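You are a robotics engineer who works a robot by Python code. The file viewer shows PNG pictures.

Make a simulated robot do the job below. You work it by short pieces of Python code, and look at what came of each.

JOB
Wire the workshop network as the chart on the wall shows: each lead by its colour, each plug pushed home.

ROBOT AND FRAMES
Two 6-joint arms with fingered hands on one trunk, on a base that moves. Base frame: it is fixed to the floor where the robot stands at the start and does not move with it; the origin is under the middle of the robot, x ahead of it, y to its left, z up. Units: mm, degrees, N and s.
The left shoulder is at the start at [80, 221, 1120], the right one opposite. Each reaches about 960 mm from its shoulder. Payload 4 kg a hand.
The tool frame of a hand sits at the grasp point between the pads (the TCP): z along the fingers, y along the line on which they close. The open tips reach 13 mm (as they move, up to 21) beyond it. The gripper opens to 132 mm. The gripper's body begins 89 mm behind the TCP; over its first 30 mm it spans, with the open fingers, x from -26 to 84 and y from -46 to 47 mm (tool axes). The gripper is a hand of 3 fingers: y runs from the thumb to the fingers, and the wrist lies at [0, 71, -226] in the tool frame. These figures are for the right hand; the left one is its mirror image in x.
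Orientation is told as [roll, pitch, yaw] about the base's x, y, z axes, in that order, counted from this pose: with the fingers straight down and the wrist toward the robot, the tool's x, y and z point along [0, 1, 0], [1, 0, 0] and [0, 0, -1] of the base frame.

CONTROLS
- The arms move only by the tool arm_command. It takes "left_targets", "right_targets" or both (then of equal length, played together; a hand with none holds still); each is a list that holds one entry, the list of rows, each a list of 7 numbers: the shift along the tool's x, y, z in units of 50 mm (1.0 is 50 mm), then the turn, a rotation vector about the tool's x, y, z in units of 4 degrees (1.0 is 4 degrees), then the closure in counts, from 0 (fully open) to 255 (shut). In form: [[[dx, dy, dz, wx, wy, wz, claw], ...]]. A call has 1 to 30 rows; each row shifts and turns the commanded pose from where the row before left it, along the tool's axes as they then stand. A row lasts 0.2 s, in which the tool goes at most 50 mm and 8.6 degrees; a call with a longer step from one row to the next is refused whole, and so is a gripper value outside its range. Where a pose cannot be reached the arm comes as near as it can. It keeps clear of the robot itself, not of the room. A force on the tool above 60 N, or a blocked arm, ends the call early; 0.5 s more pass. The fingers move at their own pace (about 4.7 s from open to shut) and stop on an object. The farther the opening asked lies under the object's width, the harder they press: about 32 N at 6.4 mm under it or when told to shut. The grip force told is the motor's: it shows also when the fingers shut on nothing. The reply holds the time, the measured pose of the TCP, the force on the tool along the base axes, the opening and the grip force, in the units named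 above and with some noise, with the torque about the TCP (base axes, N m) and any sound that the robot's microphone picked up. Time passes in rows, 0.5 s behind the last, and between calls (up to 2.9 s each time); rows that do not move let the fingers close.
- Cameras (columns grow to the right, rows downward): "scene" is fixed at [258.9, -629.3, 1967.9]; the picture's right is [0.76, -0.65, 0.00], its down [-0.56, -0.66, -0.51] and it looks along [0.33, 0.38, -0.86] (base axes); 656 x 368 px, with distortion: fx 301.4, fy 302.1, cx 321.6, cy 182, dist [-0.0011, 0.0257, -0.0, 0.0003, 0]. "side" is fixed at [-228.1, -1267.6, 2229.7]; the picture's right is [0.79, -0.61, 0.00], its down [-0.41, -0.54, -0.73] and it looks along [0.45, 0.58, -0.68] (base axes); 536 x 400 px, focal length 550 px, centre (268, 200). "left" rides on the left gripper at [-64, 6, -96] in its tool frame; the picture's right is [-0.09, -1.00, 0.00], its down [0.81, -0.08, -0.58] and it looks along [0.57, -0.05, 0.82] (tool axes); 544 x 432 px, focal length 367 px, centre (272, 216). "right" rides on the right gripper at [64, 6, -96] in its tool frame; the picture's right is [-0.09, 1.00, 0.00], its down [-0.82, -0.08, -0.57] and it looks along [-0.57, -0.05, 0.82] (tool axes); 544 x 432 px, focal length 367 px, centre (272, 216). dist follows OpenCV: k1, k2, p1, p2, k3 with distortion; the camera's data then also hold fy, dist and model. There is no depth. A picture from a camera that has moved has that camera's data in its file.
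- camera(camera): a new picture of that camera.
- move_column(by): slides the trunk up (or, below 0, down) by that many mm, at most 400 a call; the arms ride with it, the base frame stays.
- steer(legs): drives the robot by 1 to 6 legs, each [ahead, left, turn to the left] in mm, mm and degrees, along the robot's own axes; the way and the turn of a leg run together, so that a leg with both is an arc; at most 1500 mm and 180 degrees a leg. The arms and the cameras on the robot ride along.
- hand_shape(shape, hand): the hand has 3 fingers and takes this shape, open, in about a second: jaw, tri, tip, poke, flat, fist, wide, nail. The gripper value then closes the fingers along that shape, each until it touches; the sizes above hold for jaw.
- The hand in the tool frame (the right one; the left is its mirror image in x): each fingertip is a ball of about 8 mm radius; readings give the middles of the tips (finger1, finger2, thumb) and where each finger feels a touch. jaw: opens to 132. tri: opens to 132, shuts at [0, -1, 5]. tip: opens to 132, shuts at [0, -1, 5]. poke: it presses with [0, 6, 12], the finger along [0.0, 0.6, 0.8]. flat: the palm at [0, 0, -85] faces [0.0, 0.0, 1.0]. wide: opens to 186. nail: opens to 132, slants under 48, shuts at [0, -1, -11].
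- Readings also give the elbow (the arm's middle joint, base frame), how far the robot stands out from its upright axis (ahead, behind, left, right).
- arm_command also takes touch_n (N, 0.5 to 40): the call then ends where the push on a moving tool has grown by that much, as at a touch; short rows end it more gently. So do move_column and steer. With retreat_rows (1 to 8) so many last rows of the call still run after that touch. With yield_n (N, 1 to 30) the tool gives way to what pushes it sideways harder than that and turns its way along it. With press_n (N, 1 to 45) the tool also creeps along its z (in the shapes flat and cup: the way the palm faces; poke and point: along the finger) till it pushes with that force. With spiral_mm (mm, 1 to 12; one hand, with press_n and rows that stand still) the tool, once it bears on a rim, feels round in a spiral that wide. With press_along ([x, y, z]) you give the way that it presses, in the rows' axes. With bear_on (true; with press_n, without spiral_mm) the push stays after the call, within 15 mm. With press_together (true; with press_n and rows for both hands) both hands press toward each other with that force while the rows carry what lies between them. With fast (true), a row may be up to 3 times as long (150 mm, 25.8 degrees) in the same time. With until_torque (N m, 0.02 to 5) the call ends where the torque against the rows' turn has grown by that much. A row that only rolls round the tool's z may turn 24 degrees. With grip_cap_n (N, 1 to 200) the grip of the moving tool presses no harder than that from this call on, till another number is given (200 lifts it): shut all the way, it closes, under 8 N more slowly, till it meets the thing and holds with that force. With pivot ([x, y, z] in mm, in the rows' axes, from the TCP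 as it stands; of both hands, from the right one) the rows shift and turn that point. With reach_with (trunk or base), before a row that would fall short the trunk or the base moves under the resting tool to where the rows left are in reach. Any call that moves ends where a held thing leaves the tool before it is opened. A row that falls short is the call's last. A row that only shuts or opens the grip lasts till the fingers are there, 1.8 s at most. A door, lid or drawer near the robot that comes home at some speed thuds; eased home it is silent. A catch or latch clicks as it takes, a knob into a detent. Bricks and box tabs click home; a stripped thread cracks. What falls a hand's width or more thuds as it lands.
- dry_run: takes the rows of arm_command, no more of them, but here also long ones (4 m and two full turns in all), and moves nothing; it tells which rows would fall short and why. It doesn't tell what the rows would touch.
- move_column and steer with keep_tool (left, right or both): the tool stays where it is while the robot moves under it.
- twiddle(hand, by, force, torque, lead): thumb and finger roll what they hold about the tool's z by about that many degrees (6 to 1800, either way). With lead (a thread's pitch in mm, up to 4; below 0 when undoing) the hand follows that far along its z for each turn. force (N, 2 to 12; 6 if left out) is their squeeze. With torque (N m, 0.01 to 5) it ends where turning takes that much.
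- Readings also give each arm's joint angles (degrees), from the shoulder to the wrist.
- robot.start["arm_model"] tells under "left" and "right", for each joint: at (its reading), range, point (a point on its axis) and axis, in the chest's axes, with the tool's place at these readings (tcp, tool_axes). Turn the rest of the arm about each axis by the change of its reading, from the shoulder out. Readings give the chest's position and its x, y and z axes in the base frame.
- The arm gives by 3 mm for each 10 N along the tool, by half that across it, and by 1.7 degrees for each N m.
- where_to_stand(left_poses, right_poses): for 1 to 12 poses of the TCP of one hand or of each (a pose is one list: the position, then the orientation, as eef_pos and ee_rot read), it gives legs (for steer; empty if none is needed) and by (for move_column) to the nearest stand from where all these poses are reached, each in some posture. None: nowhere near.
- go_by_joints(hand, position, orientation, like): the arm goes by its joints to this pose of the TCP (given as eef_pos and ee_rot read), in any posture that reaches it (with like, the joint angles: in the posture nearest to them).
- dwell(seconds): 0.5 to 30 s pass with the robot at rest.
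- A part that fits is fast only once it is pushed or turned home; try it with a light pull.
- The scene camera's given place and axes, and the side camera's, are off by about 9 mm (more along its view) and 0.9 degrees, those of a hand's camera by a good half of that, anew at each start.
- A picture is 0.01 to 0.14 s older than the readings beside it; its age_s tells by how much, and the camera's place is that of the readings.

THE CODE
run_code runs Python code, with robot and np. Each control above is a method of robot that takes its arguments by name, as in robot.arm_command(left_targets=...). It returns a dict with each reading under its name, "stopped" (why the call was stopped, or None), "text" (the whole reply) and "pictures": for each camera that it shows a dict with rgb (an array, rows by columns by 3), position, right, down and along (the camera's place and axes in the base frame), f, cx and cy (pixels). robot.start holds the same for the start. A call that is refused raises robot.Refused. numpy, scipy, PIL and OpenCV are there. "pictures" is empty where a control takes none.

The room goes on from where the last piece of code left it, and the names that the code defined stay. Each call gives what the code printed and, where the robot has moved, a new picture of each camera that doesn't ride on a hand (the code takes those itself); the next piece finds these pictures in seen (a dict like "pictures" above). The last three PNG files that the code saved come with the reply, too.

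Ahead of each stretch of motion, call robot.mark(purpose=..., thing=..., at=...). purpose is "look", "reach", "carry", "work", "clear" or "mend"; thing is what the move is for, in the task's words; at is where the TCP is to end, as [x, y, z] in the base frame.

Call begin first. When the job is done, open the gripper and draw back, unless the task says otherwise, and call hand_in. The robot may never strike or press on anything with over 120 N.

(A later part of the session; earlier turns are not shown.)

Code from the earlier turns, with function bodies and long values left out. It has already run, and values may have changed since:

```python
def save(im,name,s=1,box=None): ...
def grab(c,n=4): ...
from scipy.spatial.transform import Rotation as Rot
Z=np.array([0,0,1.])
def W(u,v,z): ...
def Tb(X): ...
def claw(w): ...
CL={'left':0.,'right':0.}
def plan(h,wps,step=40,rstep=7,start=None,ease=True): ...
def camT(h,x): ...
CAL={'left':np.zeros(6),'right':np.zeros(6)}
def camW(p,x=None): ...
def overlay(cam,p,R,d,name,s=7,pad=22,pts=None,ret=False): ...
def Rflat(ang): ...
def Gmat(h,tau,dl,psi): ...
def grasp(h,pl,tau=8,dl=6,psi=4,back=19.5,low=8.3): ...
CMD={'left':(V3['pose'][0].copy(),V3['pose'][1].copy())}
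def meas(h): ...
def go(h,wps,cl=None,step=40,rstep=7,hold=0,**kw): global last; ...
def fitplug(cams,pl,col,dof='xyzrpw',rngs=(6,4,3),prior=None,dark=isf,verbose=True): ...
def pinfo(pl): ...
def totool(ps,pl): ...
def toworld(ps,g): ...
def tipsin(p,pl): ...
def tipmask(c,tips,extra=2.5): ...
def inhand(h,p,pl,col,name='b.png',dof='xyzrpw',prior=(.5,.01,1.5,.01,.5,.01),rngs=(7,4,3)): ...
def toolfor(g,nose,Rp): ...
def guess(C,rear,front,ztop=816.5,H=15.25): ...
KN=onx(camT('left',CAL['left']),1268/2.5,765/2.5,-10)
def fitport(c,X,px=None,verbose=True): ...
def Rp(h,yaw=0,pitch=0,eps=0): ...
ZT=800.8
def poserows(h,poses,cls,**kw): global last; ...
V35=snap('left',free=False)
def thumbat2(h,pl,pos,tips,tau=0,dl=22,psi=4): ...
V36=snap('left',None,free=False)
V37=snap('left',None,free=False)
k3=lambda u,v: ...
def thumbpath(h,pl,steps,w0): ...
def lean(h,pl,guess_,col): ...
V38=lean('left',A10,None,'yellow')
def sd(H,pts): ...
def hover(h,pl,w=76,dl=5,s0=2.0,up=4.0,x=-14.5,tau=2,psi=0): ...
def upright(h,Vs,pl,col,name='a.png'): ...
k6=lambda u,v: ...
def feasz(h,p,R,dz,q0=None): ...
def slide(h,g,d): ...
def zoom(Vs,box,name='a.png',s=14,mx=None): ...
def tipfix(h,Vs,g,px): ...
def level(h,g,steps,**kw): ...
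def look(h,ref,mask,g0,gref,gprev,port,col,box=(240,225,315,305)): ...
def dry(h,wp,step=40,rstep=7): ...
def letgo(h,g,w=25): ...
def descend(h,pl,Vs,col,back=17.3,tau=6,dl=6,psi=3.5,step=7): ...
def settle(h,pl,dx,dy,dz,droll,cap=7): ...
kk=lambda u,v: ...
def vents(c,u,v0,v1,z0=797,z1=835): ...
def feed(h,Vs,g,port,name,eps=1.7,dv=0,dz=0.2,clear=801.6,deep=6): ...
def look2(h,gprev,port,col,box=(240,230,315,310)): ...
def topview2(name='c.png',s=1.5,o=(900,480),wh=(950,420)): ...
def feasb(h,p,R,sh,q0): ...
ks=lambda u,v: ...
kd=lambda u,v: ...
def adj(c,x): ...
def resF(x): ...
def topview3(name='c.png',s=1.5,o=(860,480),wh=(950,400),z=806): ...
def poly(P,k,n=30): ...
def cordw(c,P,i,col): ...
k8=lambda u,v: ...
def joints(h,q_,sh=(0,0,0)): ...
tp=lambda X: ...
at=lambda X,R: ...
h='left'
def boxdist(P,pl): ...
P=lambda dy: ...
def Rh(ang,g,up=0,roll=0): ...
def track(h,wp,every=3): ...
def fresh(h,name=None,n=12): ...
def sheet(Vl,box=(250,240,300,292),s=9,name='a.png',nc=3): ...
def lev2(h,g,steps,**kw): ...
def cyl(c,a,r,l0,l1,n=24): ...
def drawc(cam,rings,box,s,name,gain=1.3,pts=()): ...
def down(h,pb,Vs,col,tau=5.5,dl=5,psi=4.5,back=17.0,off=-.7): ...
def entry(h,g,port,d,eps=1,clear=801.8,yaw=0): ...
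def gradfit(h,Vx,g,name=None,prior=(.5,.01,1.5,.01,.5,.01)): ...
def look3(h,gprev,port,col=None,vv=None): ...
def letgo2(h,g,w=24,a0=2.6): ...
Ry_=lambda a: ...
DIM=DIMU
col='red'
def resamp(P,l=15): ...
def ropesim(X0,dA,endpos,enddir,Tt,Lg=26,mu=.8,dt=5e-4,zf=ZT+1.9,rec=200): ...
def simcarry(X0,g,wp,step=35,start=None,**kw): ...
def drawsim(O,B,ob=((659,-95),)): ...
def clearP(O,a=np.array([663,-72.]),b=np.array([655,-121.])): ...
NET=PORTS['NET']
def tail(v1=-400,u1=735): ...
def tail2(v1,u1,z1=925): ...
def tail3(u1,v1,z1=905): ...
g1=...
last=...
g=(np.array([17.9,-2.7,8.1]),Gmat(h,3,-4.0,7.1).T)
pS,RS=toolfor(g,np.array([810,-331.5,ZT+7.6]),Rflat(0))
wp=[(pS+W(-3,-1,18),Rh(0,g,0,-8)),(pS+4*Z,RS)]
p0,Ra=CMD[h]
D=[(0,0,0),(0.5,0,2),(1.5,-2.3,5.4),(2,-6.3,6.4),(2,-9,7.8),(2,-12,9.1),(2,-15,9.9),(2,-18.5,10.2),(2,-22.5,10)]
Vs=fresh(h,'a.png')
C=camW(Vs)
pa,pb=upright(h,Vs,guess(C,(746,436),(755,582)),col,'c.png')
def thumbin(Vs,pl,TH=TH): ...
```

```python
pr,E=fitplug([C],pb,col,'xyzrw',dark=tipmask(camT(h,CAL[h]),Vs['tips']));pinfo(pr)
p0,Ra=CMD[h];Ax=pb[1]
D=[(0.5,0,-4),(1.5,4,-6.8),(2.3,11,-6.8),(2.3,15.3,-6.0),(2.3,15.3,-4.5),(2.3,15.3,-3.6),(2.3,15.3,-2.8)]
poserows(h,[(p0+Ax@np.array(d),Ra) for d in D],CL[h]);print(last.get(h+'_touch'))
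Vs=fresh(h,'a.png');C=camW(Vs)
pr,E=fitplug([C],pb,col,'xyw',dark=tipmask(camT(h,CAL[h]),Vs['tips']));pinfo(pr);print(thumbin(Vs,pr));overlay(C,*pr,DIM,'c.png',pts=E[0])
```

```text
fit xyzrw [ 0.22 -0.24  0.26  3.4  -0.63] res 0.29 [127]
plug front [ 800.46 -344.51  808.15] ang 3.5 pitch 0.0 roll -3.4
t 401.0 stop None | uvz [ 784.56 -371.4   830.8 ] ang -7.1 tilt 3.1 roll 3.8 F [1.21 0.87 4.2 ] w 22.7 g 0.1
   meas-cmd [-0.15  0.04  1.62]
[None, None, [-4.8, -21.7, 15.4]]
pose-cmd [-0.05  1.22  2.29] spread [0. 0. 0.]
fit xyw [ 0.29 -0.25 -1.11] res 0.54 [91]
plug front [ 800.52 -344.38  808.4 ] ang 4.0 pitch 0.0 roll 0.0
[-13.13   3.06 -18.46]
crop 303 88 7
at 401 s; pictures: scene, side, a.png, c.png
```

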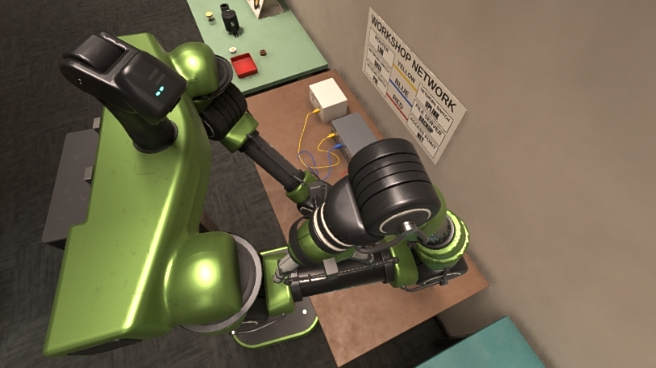

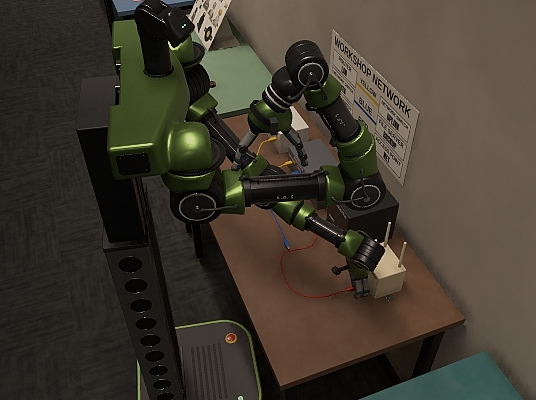

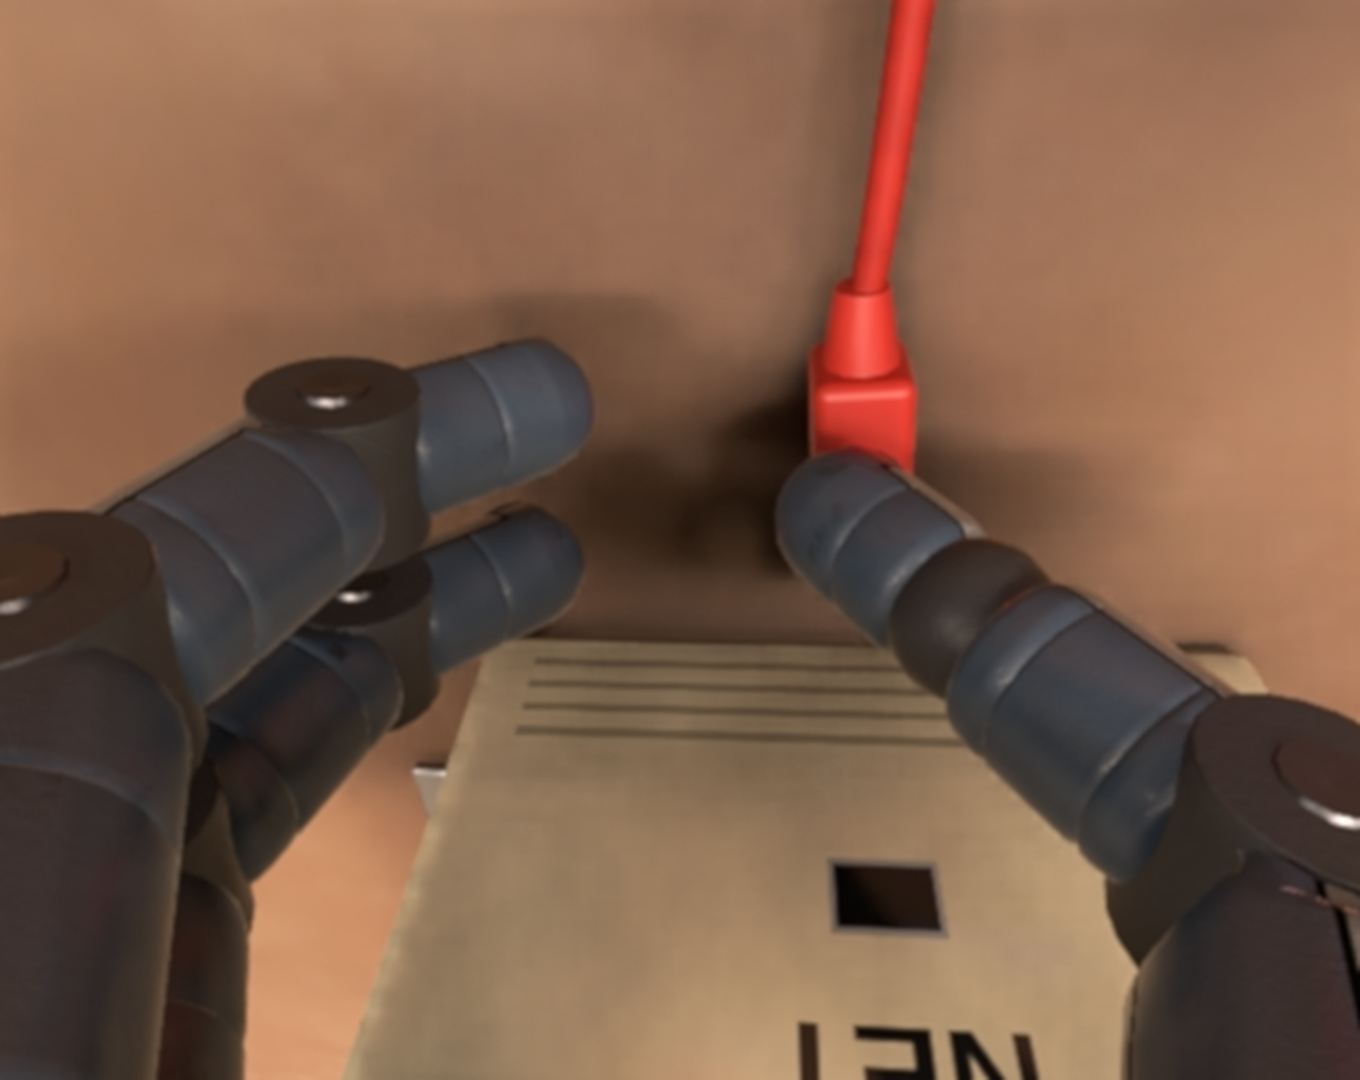

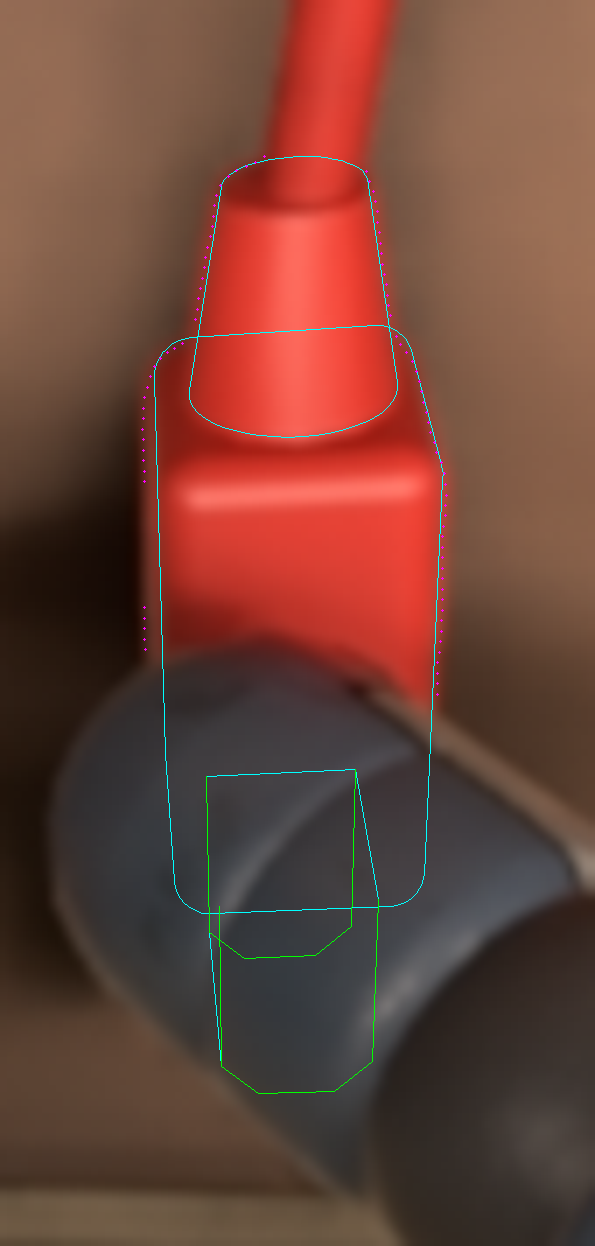

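```python
p0,Ra=CMD[h];Ax=pr[1]
D=[(0,1.5,-.3),(0,4.2,-.8),(0,7.5,-.6),(0,11,.4),(0,13.8,1.8),(0,15.5,2.4),(0,15.5,-1),(-1,9,-3.5),(-2.5,-2,-3.5),(-4,-9,-3)]
poserows(h,[(p0+Ax@np.array(d),Ra) for d in D],CL[h]);print(last.get(h+'_touch'))
Vs=fresh(h,'a.png');C=camW(Vs)
```

```text
t 403.4 stop None | uvz [ 778.89 -361.48  832.1 ] ang -7.2 tilt 2.9 roll 4.2 F [-0.09 -1.48 -1.1 ] w 22.5 g 0.0
   meas-cmd [-0.48  1.37 -1.11]
None
pose-cmd [ 0.34  2.67 -1.47] spread [0. 0. 0.]
at 403 s; pictures: scene, side, a.png
```

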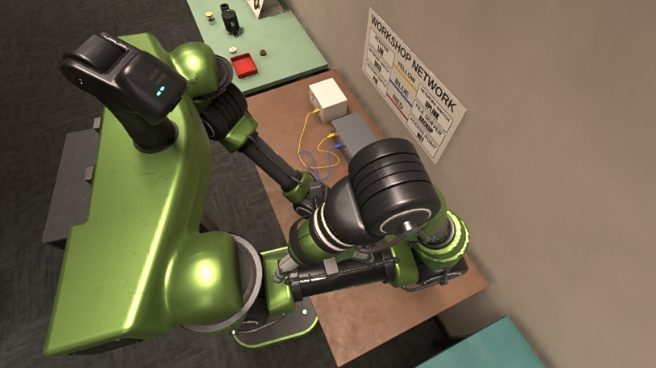

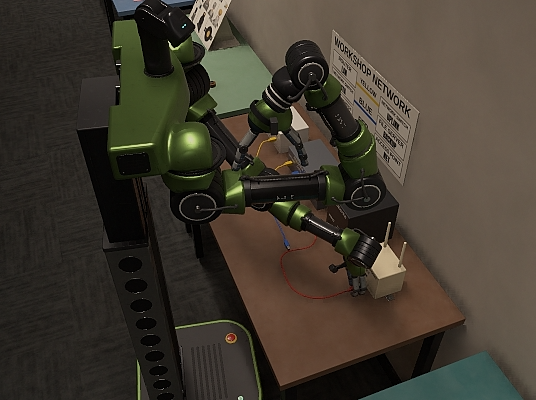

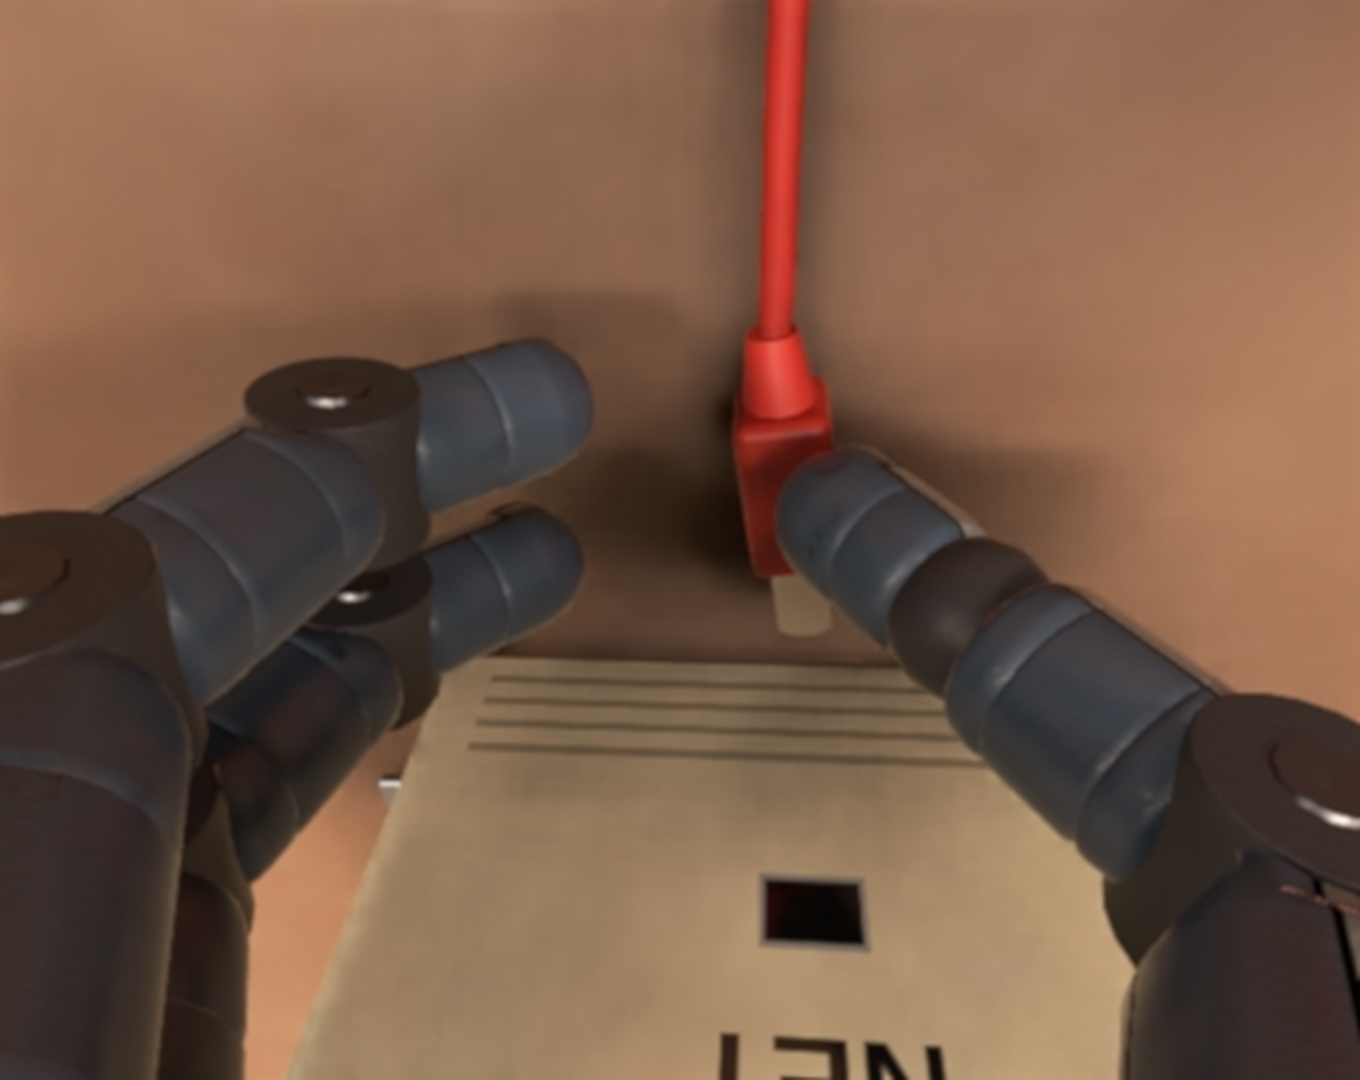

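```python
dm=tipmask(camT(h,CAL[h]),Vs['tips'])
pb0=guess(C,(782,428),(797,574))
pr,E=fitplug([C],pb0,col,'xyzrw',dark=dm);pinfo(pr);print(thumbin(Vs,pr));overlay(C,*pr,DIM,'c.png',pts=E[0])
pb,E=fitplug([C],pb0,col,'xyzw',dark=dm);pinfo(pb);print(thumbin(Vs,pb))
print(fitport(C,NET,px=(815,912)))
for v_ in (V35,V36,V37,V38): print(v_['tips'])
p=grab('side',10);save((p['rgb'][190:320,250:420]*1.9).clip(0,255),'b.png',7)
```

```text
guess len 24.2 ang 6.4
fit xyzrw [ 1.11  0.2   0.97  3.97 -0.61] res 0.29 [116]
plug front [ 801.66 -343.59  807.91] ang 7.1 pitch 0.0 roll -4.0
[-17.46  -8.82 -17.53]
crop 270 105 7
fit xyzw [ 0.26  0.35 -0.24  0.06] res 0.30 [118]
plug front [ 800.85 -344.    809.12] ang 6.4 pitch 0.0 roll 0.0
[-16.71  -7.69 -16.88]
port [ 830.6  -341.25  850.14] size [np.float64(12.57), np.float64(8.55)]
[ 830.6  -341.25  850.14]
[[-11.9, 14.2, 5.4], [11.3, 14.6, 6.2], [0.6, -15.3, 3.7]]
[[-12.5, 13.4, 5.2], [11.3, 14.6, 6.2], [-0.4, -16.0, 4.4]]
[[-12.5, 13.4, 5.2], [11.3, 14.6, 6.2], [-0.4, -17.0, 5.6]]
[[-12.5, 13.4, 5.2], [11.3, 14.6, 6.2], [-0.8, -14.7, 3.8]]
at 403 s; pictures: c.png, b.png
```

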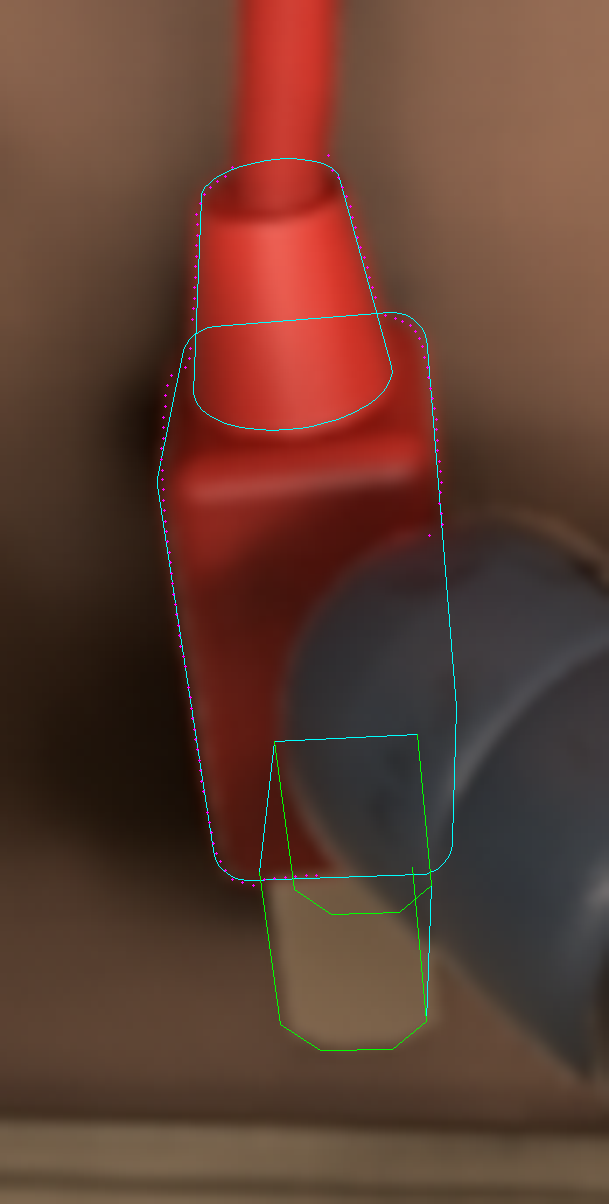

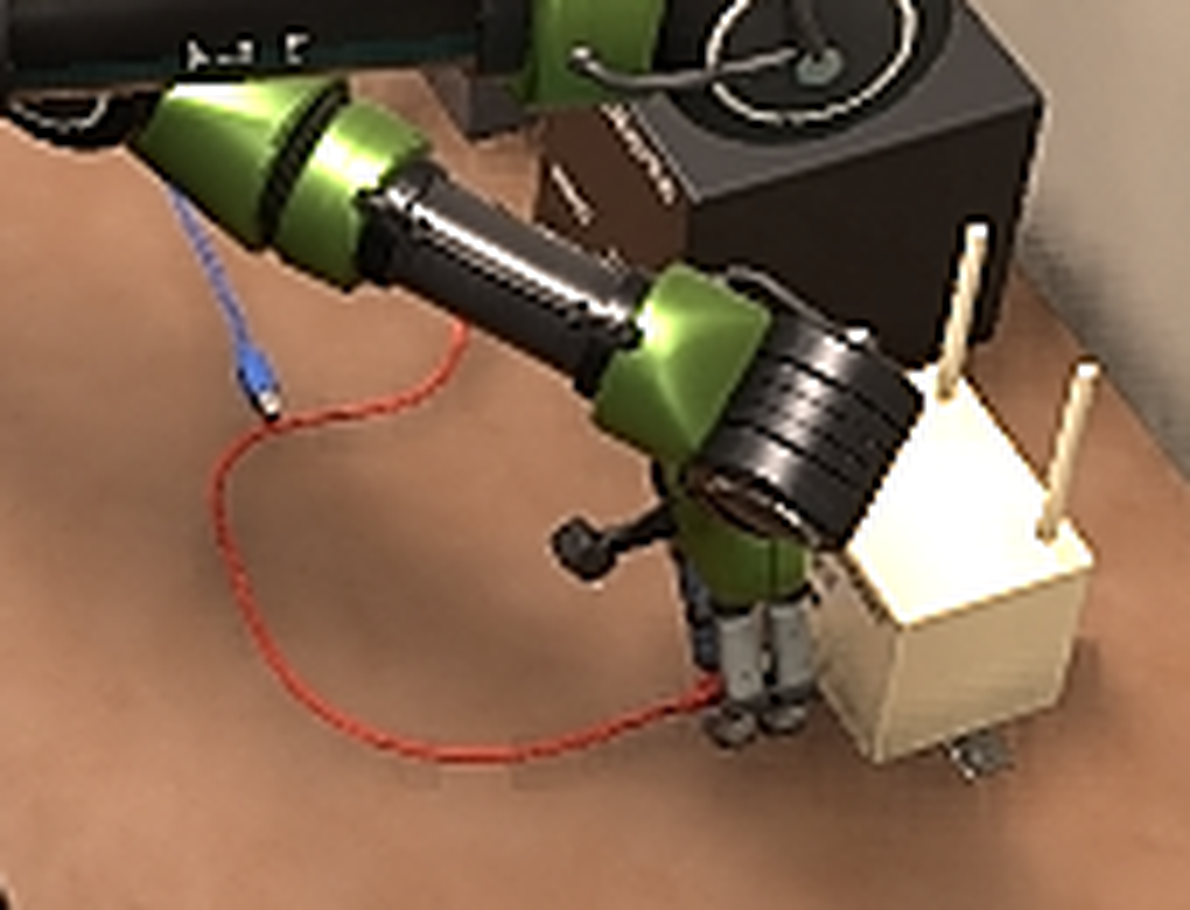

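```python
F2=np.array([12.2,19.6,5.2]);pb=(np.r_[(pb[0][:2]+pr[0][:2])/2,ZT+7.6],Rflat(6.5))
Rt=pb[1]@Gmat(h,2,0,5.5);off=CMD[h][0]-Vs['pose'][0];off[2]=0.3
def at2(x,y,ht): return (pb[0]+pb[1]@np.array([x,y,7.6-ht])-Rt@F2+off,Rt)
p0,Ra=CMD[h];print(thumbin(Vs,pb,F2))
rows,PP,RR=plan(h,[at2(-10,12,28.5),at2(-10,4,26.5)],9,4,start=CMD[h])
poserows(h,list(zip(PP[1:],RR[1:]))+[at2(-10,4,ht) for ht in (25,23.8,23)],CL[h]);print(last.get(h+'_touch'))
Vs=fresh(h,'a.png');C=camW(Vs)
pr,E=fitplug([C],pb,col,'xyw',dark=tipmask(camT(h,CAL[h]),Vs['tips']));pinfo(pr);print(thumbin(Vs,pr,F2),thumbin(Vs,pb,F2))
```

```text
[-14.95  34.92 -19.81]
t 405.2 stop None | uvz [ 778.29 -333.45  827.9 ] ang 0.9 tilt 1.6 roll 0.4 F [ 0.26 -0.55  1.8 ] w 22.5 g 0.1
   meas-cmd [-0.27 -1.04 -0.47]
[None, [7.6, 18.2, 13.2], None]
pose-cmd [-0.11 -0.81  0.03] spread [0. 0. 0.]
fit xyw [-1.23  2.16 -1.72] res 0.20 [80]
plug front [ 800.23 -345.69  808.4 ] ang 8.2 pitch 0.0 roll 0.0
[ -9.77   5.36 -15.8 ] [-10.84   7.42 -15.8 ]
at 405 s; pictures: scene, side, a.png
```

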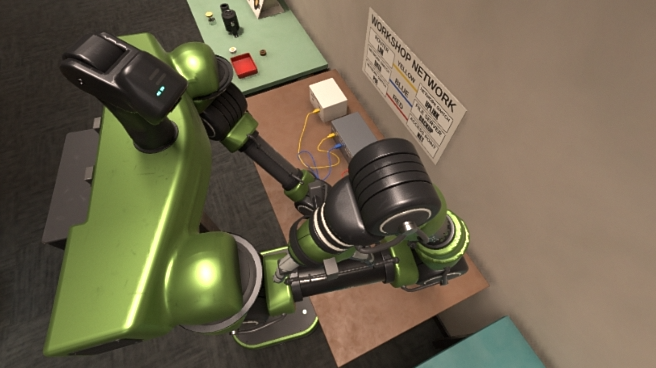

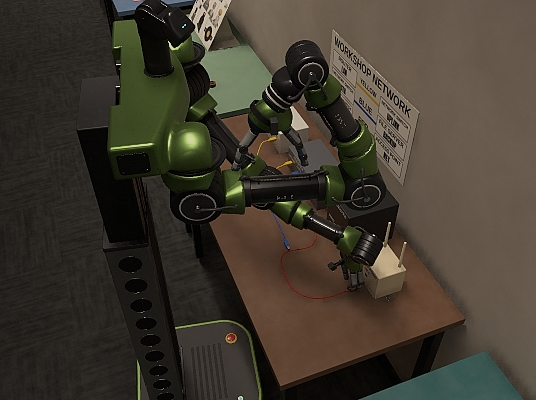

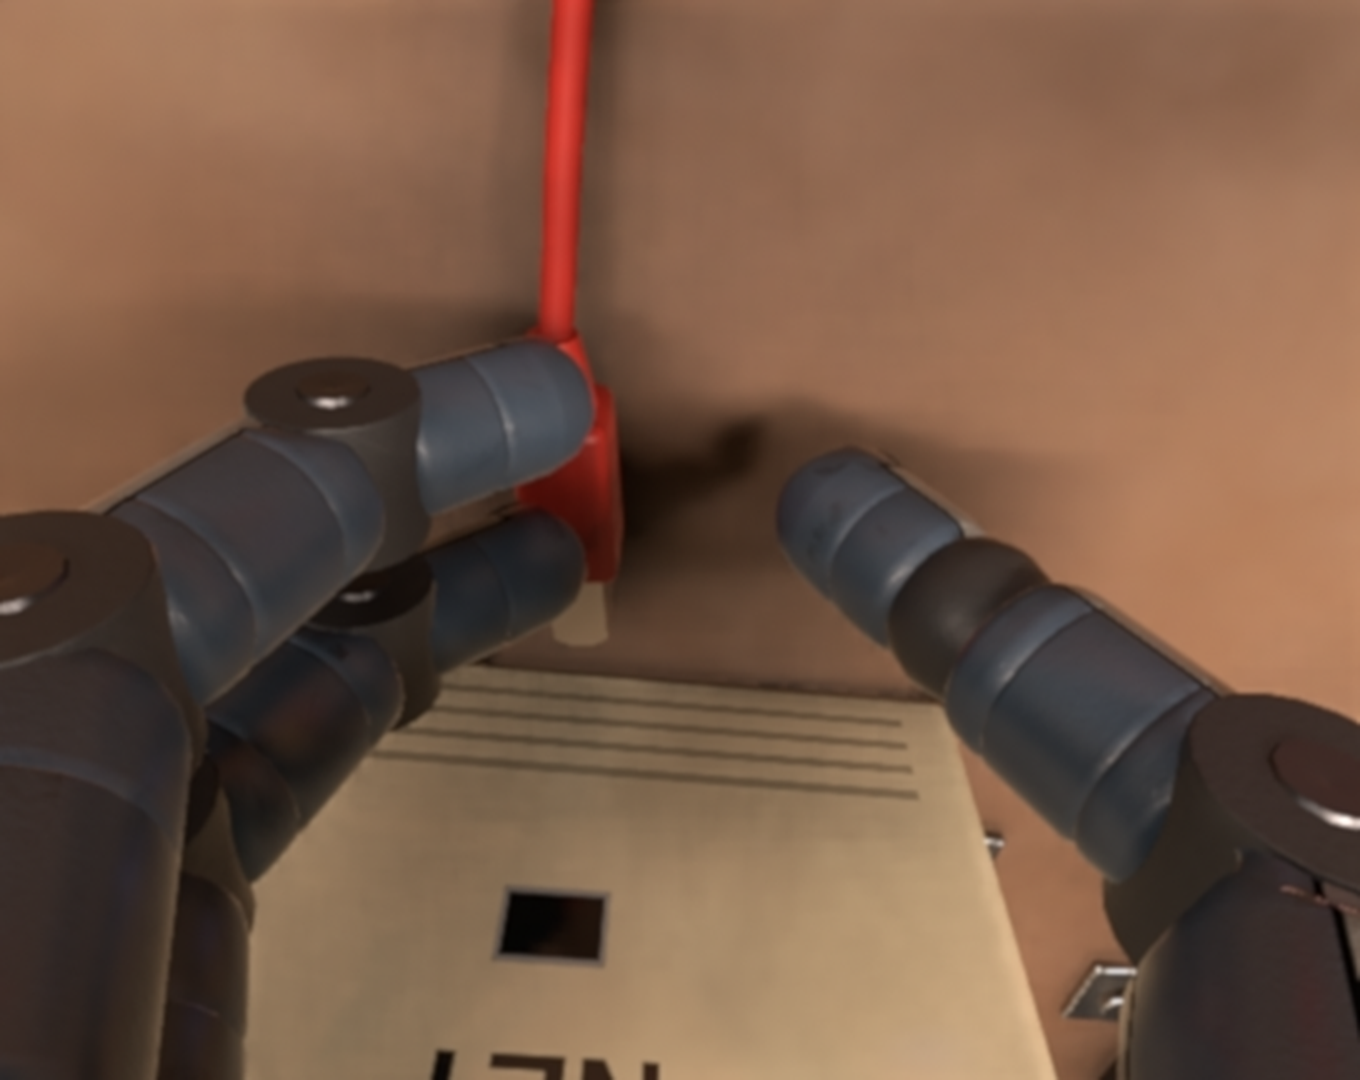

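```python
p0,Ra=CMD[h];Ax=pr[1]
D=[(0,1,.7),(0,3.2,1),(0,5.6,1.2),(0,8.4,1.6),(0,11.2,2.4),(0,14,3.4),(0,16.8,4.7),(0,19.5,6.3)]
poserows(h,[(p0+Ax@np.array(d),Ra) for d in D],CL[h]);print(last.get(h+'_touch'))
Vs=fresh(h,'a.png');C=camW(Vs)
```

```text
t 407.9 stop None | uvz [ 779.24 -352.22  821.7 ] ang 1.0 tilt 1.7 roll 0.3 F [ 0.03 -0.1   0.  ] w 22.5 g 0.0
   meas-cmd [-1.24 -0.36 -0.29]
None
pose-cmd [-0.21  0.02  0.29] spread [0. 0. 0.]
at 408 s; pictures: scene, side, a.png
```

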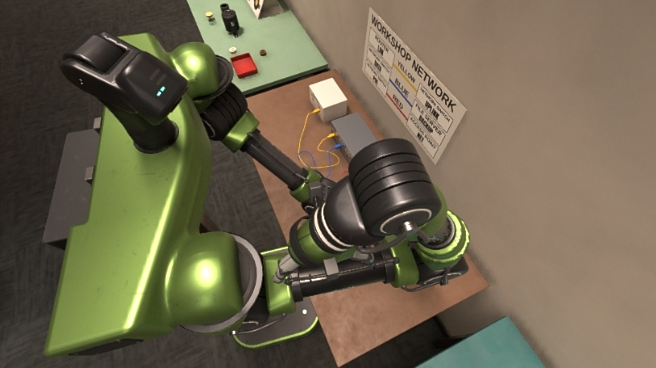

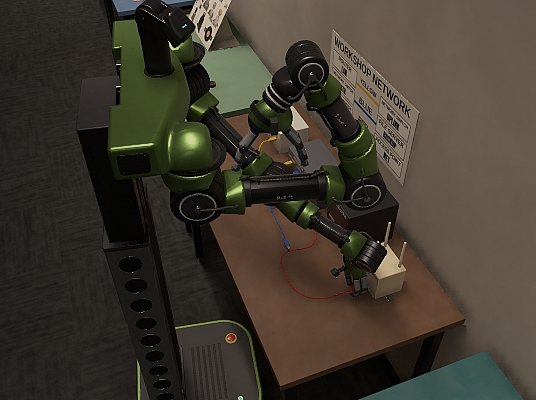

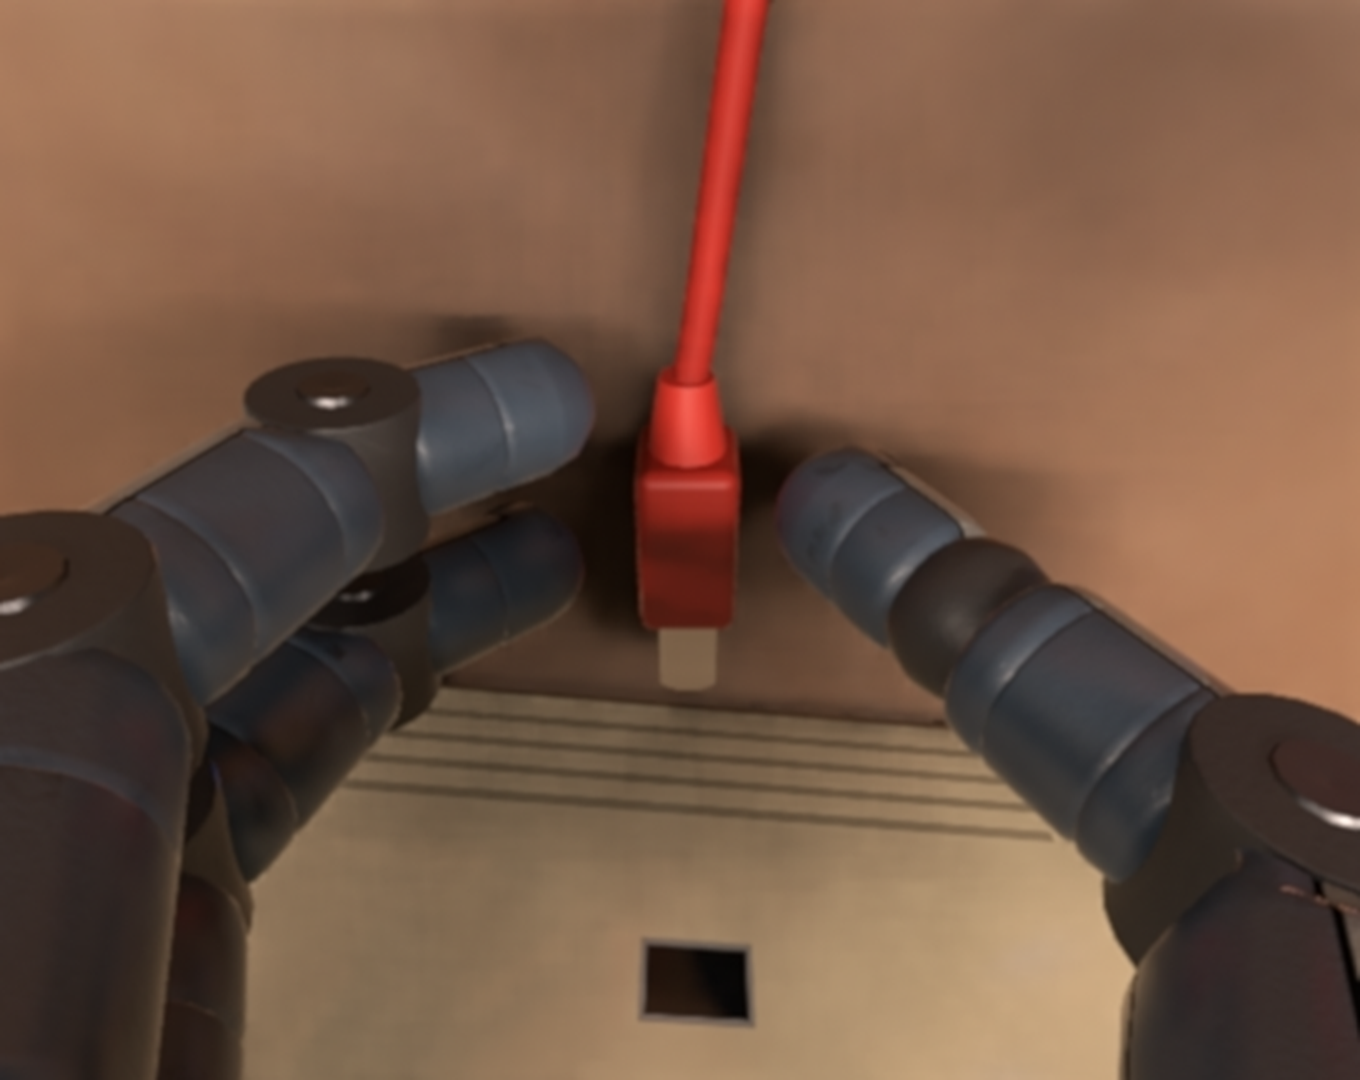

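```python
def wristu(p,R,q0=None):
    q_,e=feasz(h,p,R,0,q0 or [-20,10,0,80,50,-60,-75]);P_,A_=joints(h,q_);P_=Tb(P_);A_=Tb(A_);w=Tb(p+R@np.array([0,71,-226.]));a=abs(A_[4][0])
    return q_,e,w.round(0),A_[4].round(2),round(max(w[0]-3+a*s_+np.sqrt(1-a*a)*r_ for r_,s_ in ((30,45),(35,28),(27,55))),1)
print('at the contact',wristu(W(784.1,-342.7,866),Rot.from_matrix(toolfor(g1,NET,Rp(h,0,10.4,13.5))[1]).as_matrix()))
gE=(np.array([17.9,-2.4,8.8]),Gmat(h,5,0,7).T)
for yaw in (0,3,5):
    for nose,pit,eps in (([-9,0,2],12,1.2),([1,0,-.5],13,.5),([5,0,0],7,3),([13,0,0],1,6.5)):
        p,R=toolfor(gE,NET+nose,Rp(h,yaw,pit,eps));print(yaw,nose,'knuckle %.1f'%((p+R@KN)[2]-9.4),*wristu(p,R))
pa,pb=upright(h,Vs,guess(C,(688,483),(688,627)),col,'c.png')
```

```text
at the contact (array([-15.,  11.,   0.,  72.,  40., -71., -73.]), np.float64(0.0), array([ 792., -132.,  974.]), array([-0.26, -0.73,  0.64]), np.float64(829.9))
0 [-9, 0, 2] knuckle 804.0 [-14.   9.   0.  68.  50. -63. -77.] 0.0 [ 778. -114.  936.] [-0.11 -0.66  0.74] 813.1
0 [1, 0, -0.5] knuckle 801.6 [-13.  11.   0.  64.  51. -63. -78.] 0.0 [ 789. -113.  931.] [-0.07 -0.66  0.75] 822.9
0 [5, 0, 0] knuckle 800.4 [-14.  11.   0.  66.  48. -60. -80.] 0.0 [ 786. -116.  937.] [-0.13 -0.68  0.72] 821.2
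0 [13, 0, 0] knuckle 800.3 [-14.  11.   0.  68.  43. -57. -81.] 0.0 [ 785. -121.  945.] [-0.19 -0.72  0.67] 822.0
3 [-9, 0, 2] knuckle 804.0 [-15.   8.   0.  70.  49. -60. -74.] 0.0 [ 766. -116.  936.] [-0.14 -0.66  0.74] 801.8
3 [1, 0, -0.5] knuckle 801.6 [-14.  10.   0.  67.  51. -60. -75.] 0.0 [ 777. -115.  931.] [-0.1  -0.65  0.76] 811.7
3 [5, 0, 0] knuckle 800.4 [-15.   9.   0.  68.  47. -57. -76.] 0.0 [ 774. -119.  937.] [-0.15 -0.69  0.71] 809.8
3 [13, 0, 0] knuckle 800.3 [-15.   9.   0.  70.  41. -55. -77.] 0.0 [ 774. -125.  945.] [-0.21 -0.74  0.64] 811.0
5 [-9, 0, 2] knuckle 804.0 [-16.   7.   0.  71.  49. -58. -71.] 0.0 [ 758. -118.  936.] [-0.15 -0.66  0.74] 794.2
5 [1, 0, -0.5] knuckle 801.6 [-15.   8.   0.  68.  50. -59. -73.] 0.0 [ 769. -117.  931.] [-0.11 -0.66  0.74] 803.9
5 [5, 0, 0] knuckle 800.4 [-15.   8.   0.  70.  46. -56. -74.] 0.0 [ 766. -121.  937.] [-0.17 -0.69  0.7 ] 802.4
5 [13, 0, 0] knuckle 800.3 [-16.   8.   0.  71.  40. -53. -74.] 0.0 [ 766. -127.  945.] [-0.23 -0.74  0.63] 803.7
guess len 23.7 ang 6.3
fit xyzw [-2.11  0.29 -2.65  0.19] res 0.41 [151]
plug front [ 801.76 -348.34  811.52] ang 6.1 pitch 0.0 roll 0.0
[[-33.9, 18.9, -6.5], [-9.5, 21.5, -6.5], [-18.8, -20.2, -8.3]]
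fit xyw [ 2.62  0.12 -0.28] res 0.78 [133]
plug front [ 804.37 -348.12  808.4 ] ang 6.3 pitch 0.0 roll 0.0
[[-36.6, 18.7, -9.6], [-12.2, 21.4, -9.7], [-21.3, -20.4, -11.4]]
crop 232 123 7
at 408 s; pictures: c.png
```

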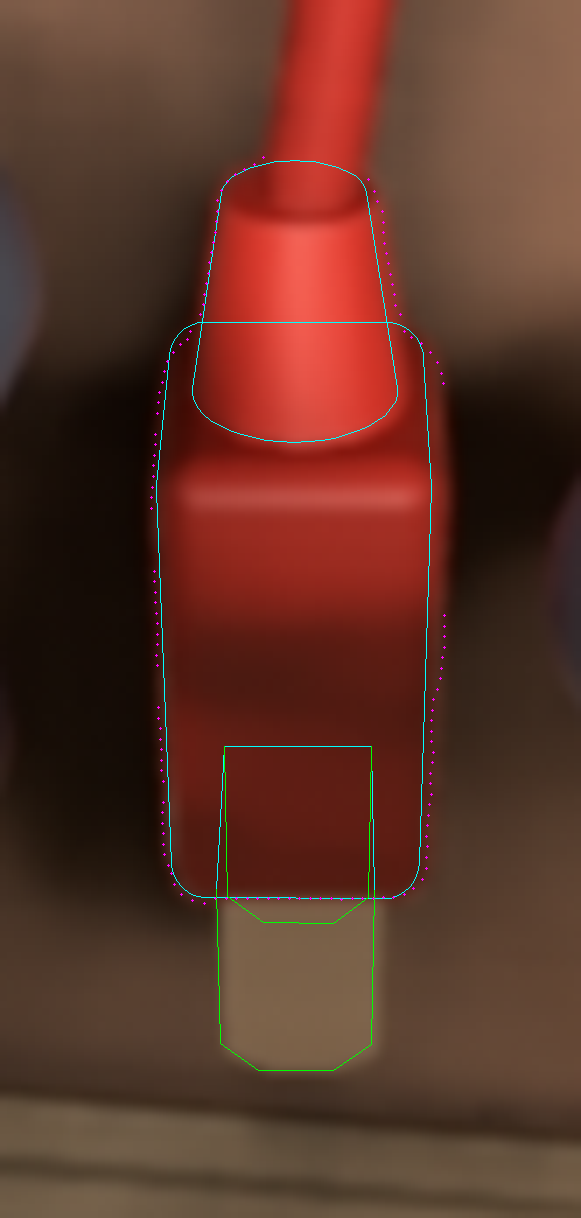

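```python
pm=(pb[0]*.7+pa[0]*.3,pb[1]);pm[0][2]=ZT+7.6+.6
robot.mark(purpose='reach',thing='red plug',at=grasp(h,pm,6.5,4.3,6.5,17.2,9)[0].tolist())
gp,gR,tt=grasp(h,pm,6.5,4.3,6.5,17.2,9);gp=gp+pm[1][:,1]*-.3+CMD[h][0]-Vs['pose'][0];print(tt)
rows,PP,RR=plan(h,[(gp+2.5*Z,gR)],3,3,start=CMD[h])
poserows(h,list(zip(PP[1:],RR[1:]))+[(gp+z*Z,gR) for z in (1.2,.2,-.6,-1.4,-2.2)],CL[h],touch_n=2.5);print(last.get(h+'_touch'))
Va=fresh(h,'a.png');dm=tipmask(camT(h,CAL[h]),Va['tips'])
pa2,E=fitplug([camW(Va)],pm,col,'xyzw',dark=dm);pinfo(pa2);print(tipsin(Va,pa2))
pa3,E=fitplug([camW(Va)],pm,col,'xyw',dark=dm);pinfo(pa3);print(tipsin(Va,pa3))
gg=gradfit(h,Va,totool(Va['pose'],pa3),'b.png',prior=(.01,)*6);print(((np.array(Va['tips'])-gg[0])@gg[1]).round(1))
```

```text
[[-32.21  12.4   -1.37]
 [ -8.12  15.14  -4.14]
 [-17.2  -15.14  -5.62]]
t 409.8 stop None | uvz [ 782.88 -348.98  818.  ] ang -0.3 tilt 6.2 roll -4.2 F [0.49 0.45 0.7 ] w 22.7 g 0.1
   meas-cmd [-1.76  1.38  2.94]
[[-15.6, 17.9, 14.1], None, None]
pose-cmd [-1.79  1.61  3.05] spread [0. 0. 0.]
fit xyzw [-3.32 -0.11 -2.42  0.3 ] res 0.38 [151]
plug front [ 800.28 -348.51  811.42] ang 6.1 pitch 0.0 roll 0.0
[[-30.4  15.5   0.4]
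 [ -6.1  18.6  -1.5]
 [-14.9 -23.2  -5.5]]
fit xyw [-0.85 -0.34  0.54] res 0.39 [110]
plug front [ 802.72 -348.06  809.  ] ang 5.8 pitch 0.0 roll 0.0
[[-32.8  15.8  -2. ]
 [ -8.5  18.8  -3.9]
 [-17.5 -22.9  -7.9]]
grad: front [14.51  0.78  7.3 ] psi,tau,delta [ 6.45 13.97  5.75] res 0.19 143
plug front [ 798.03 -348.81  812.5 ] ang 5.9 pitch -7.9 roll 0.6
crop 219 120 7
[[-27.6  15.4   5.5]
 [ -3.8  18.5   0.3]
 [-13.2 -23.2  -2.9]]
at 410 s; pictures: scene, side, a.png, b.png
```

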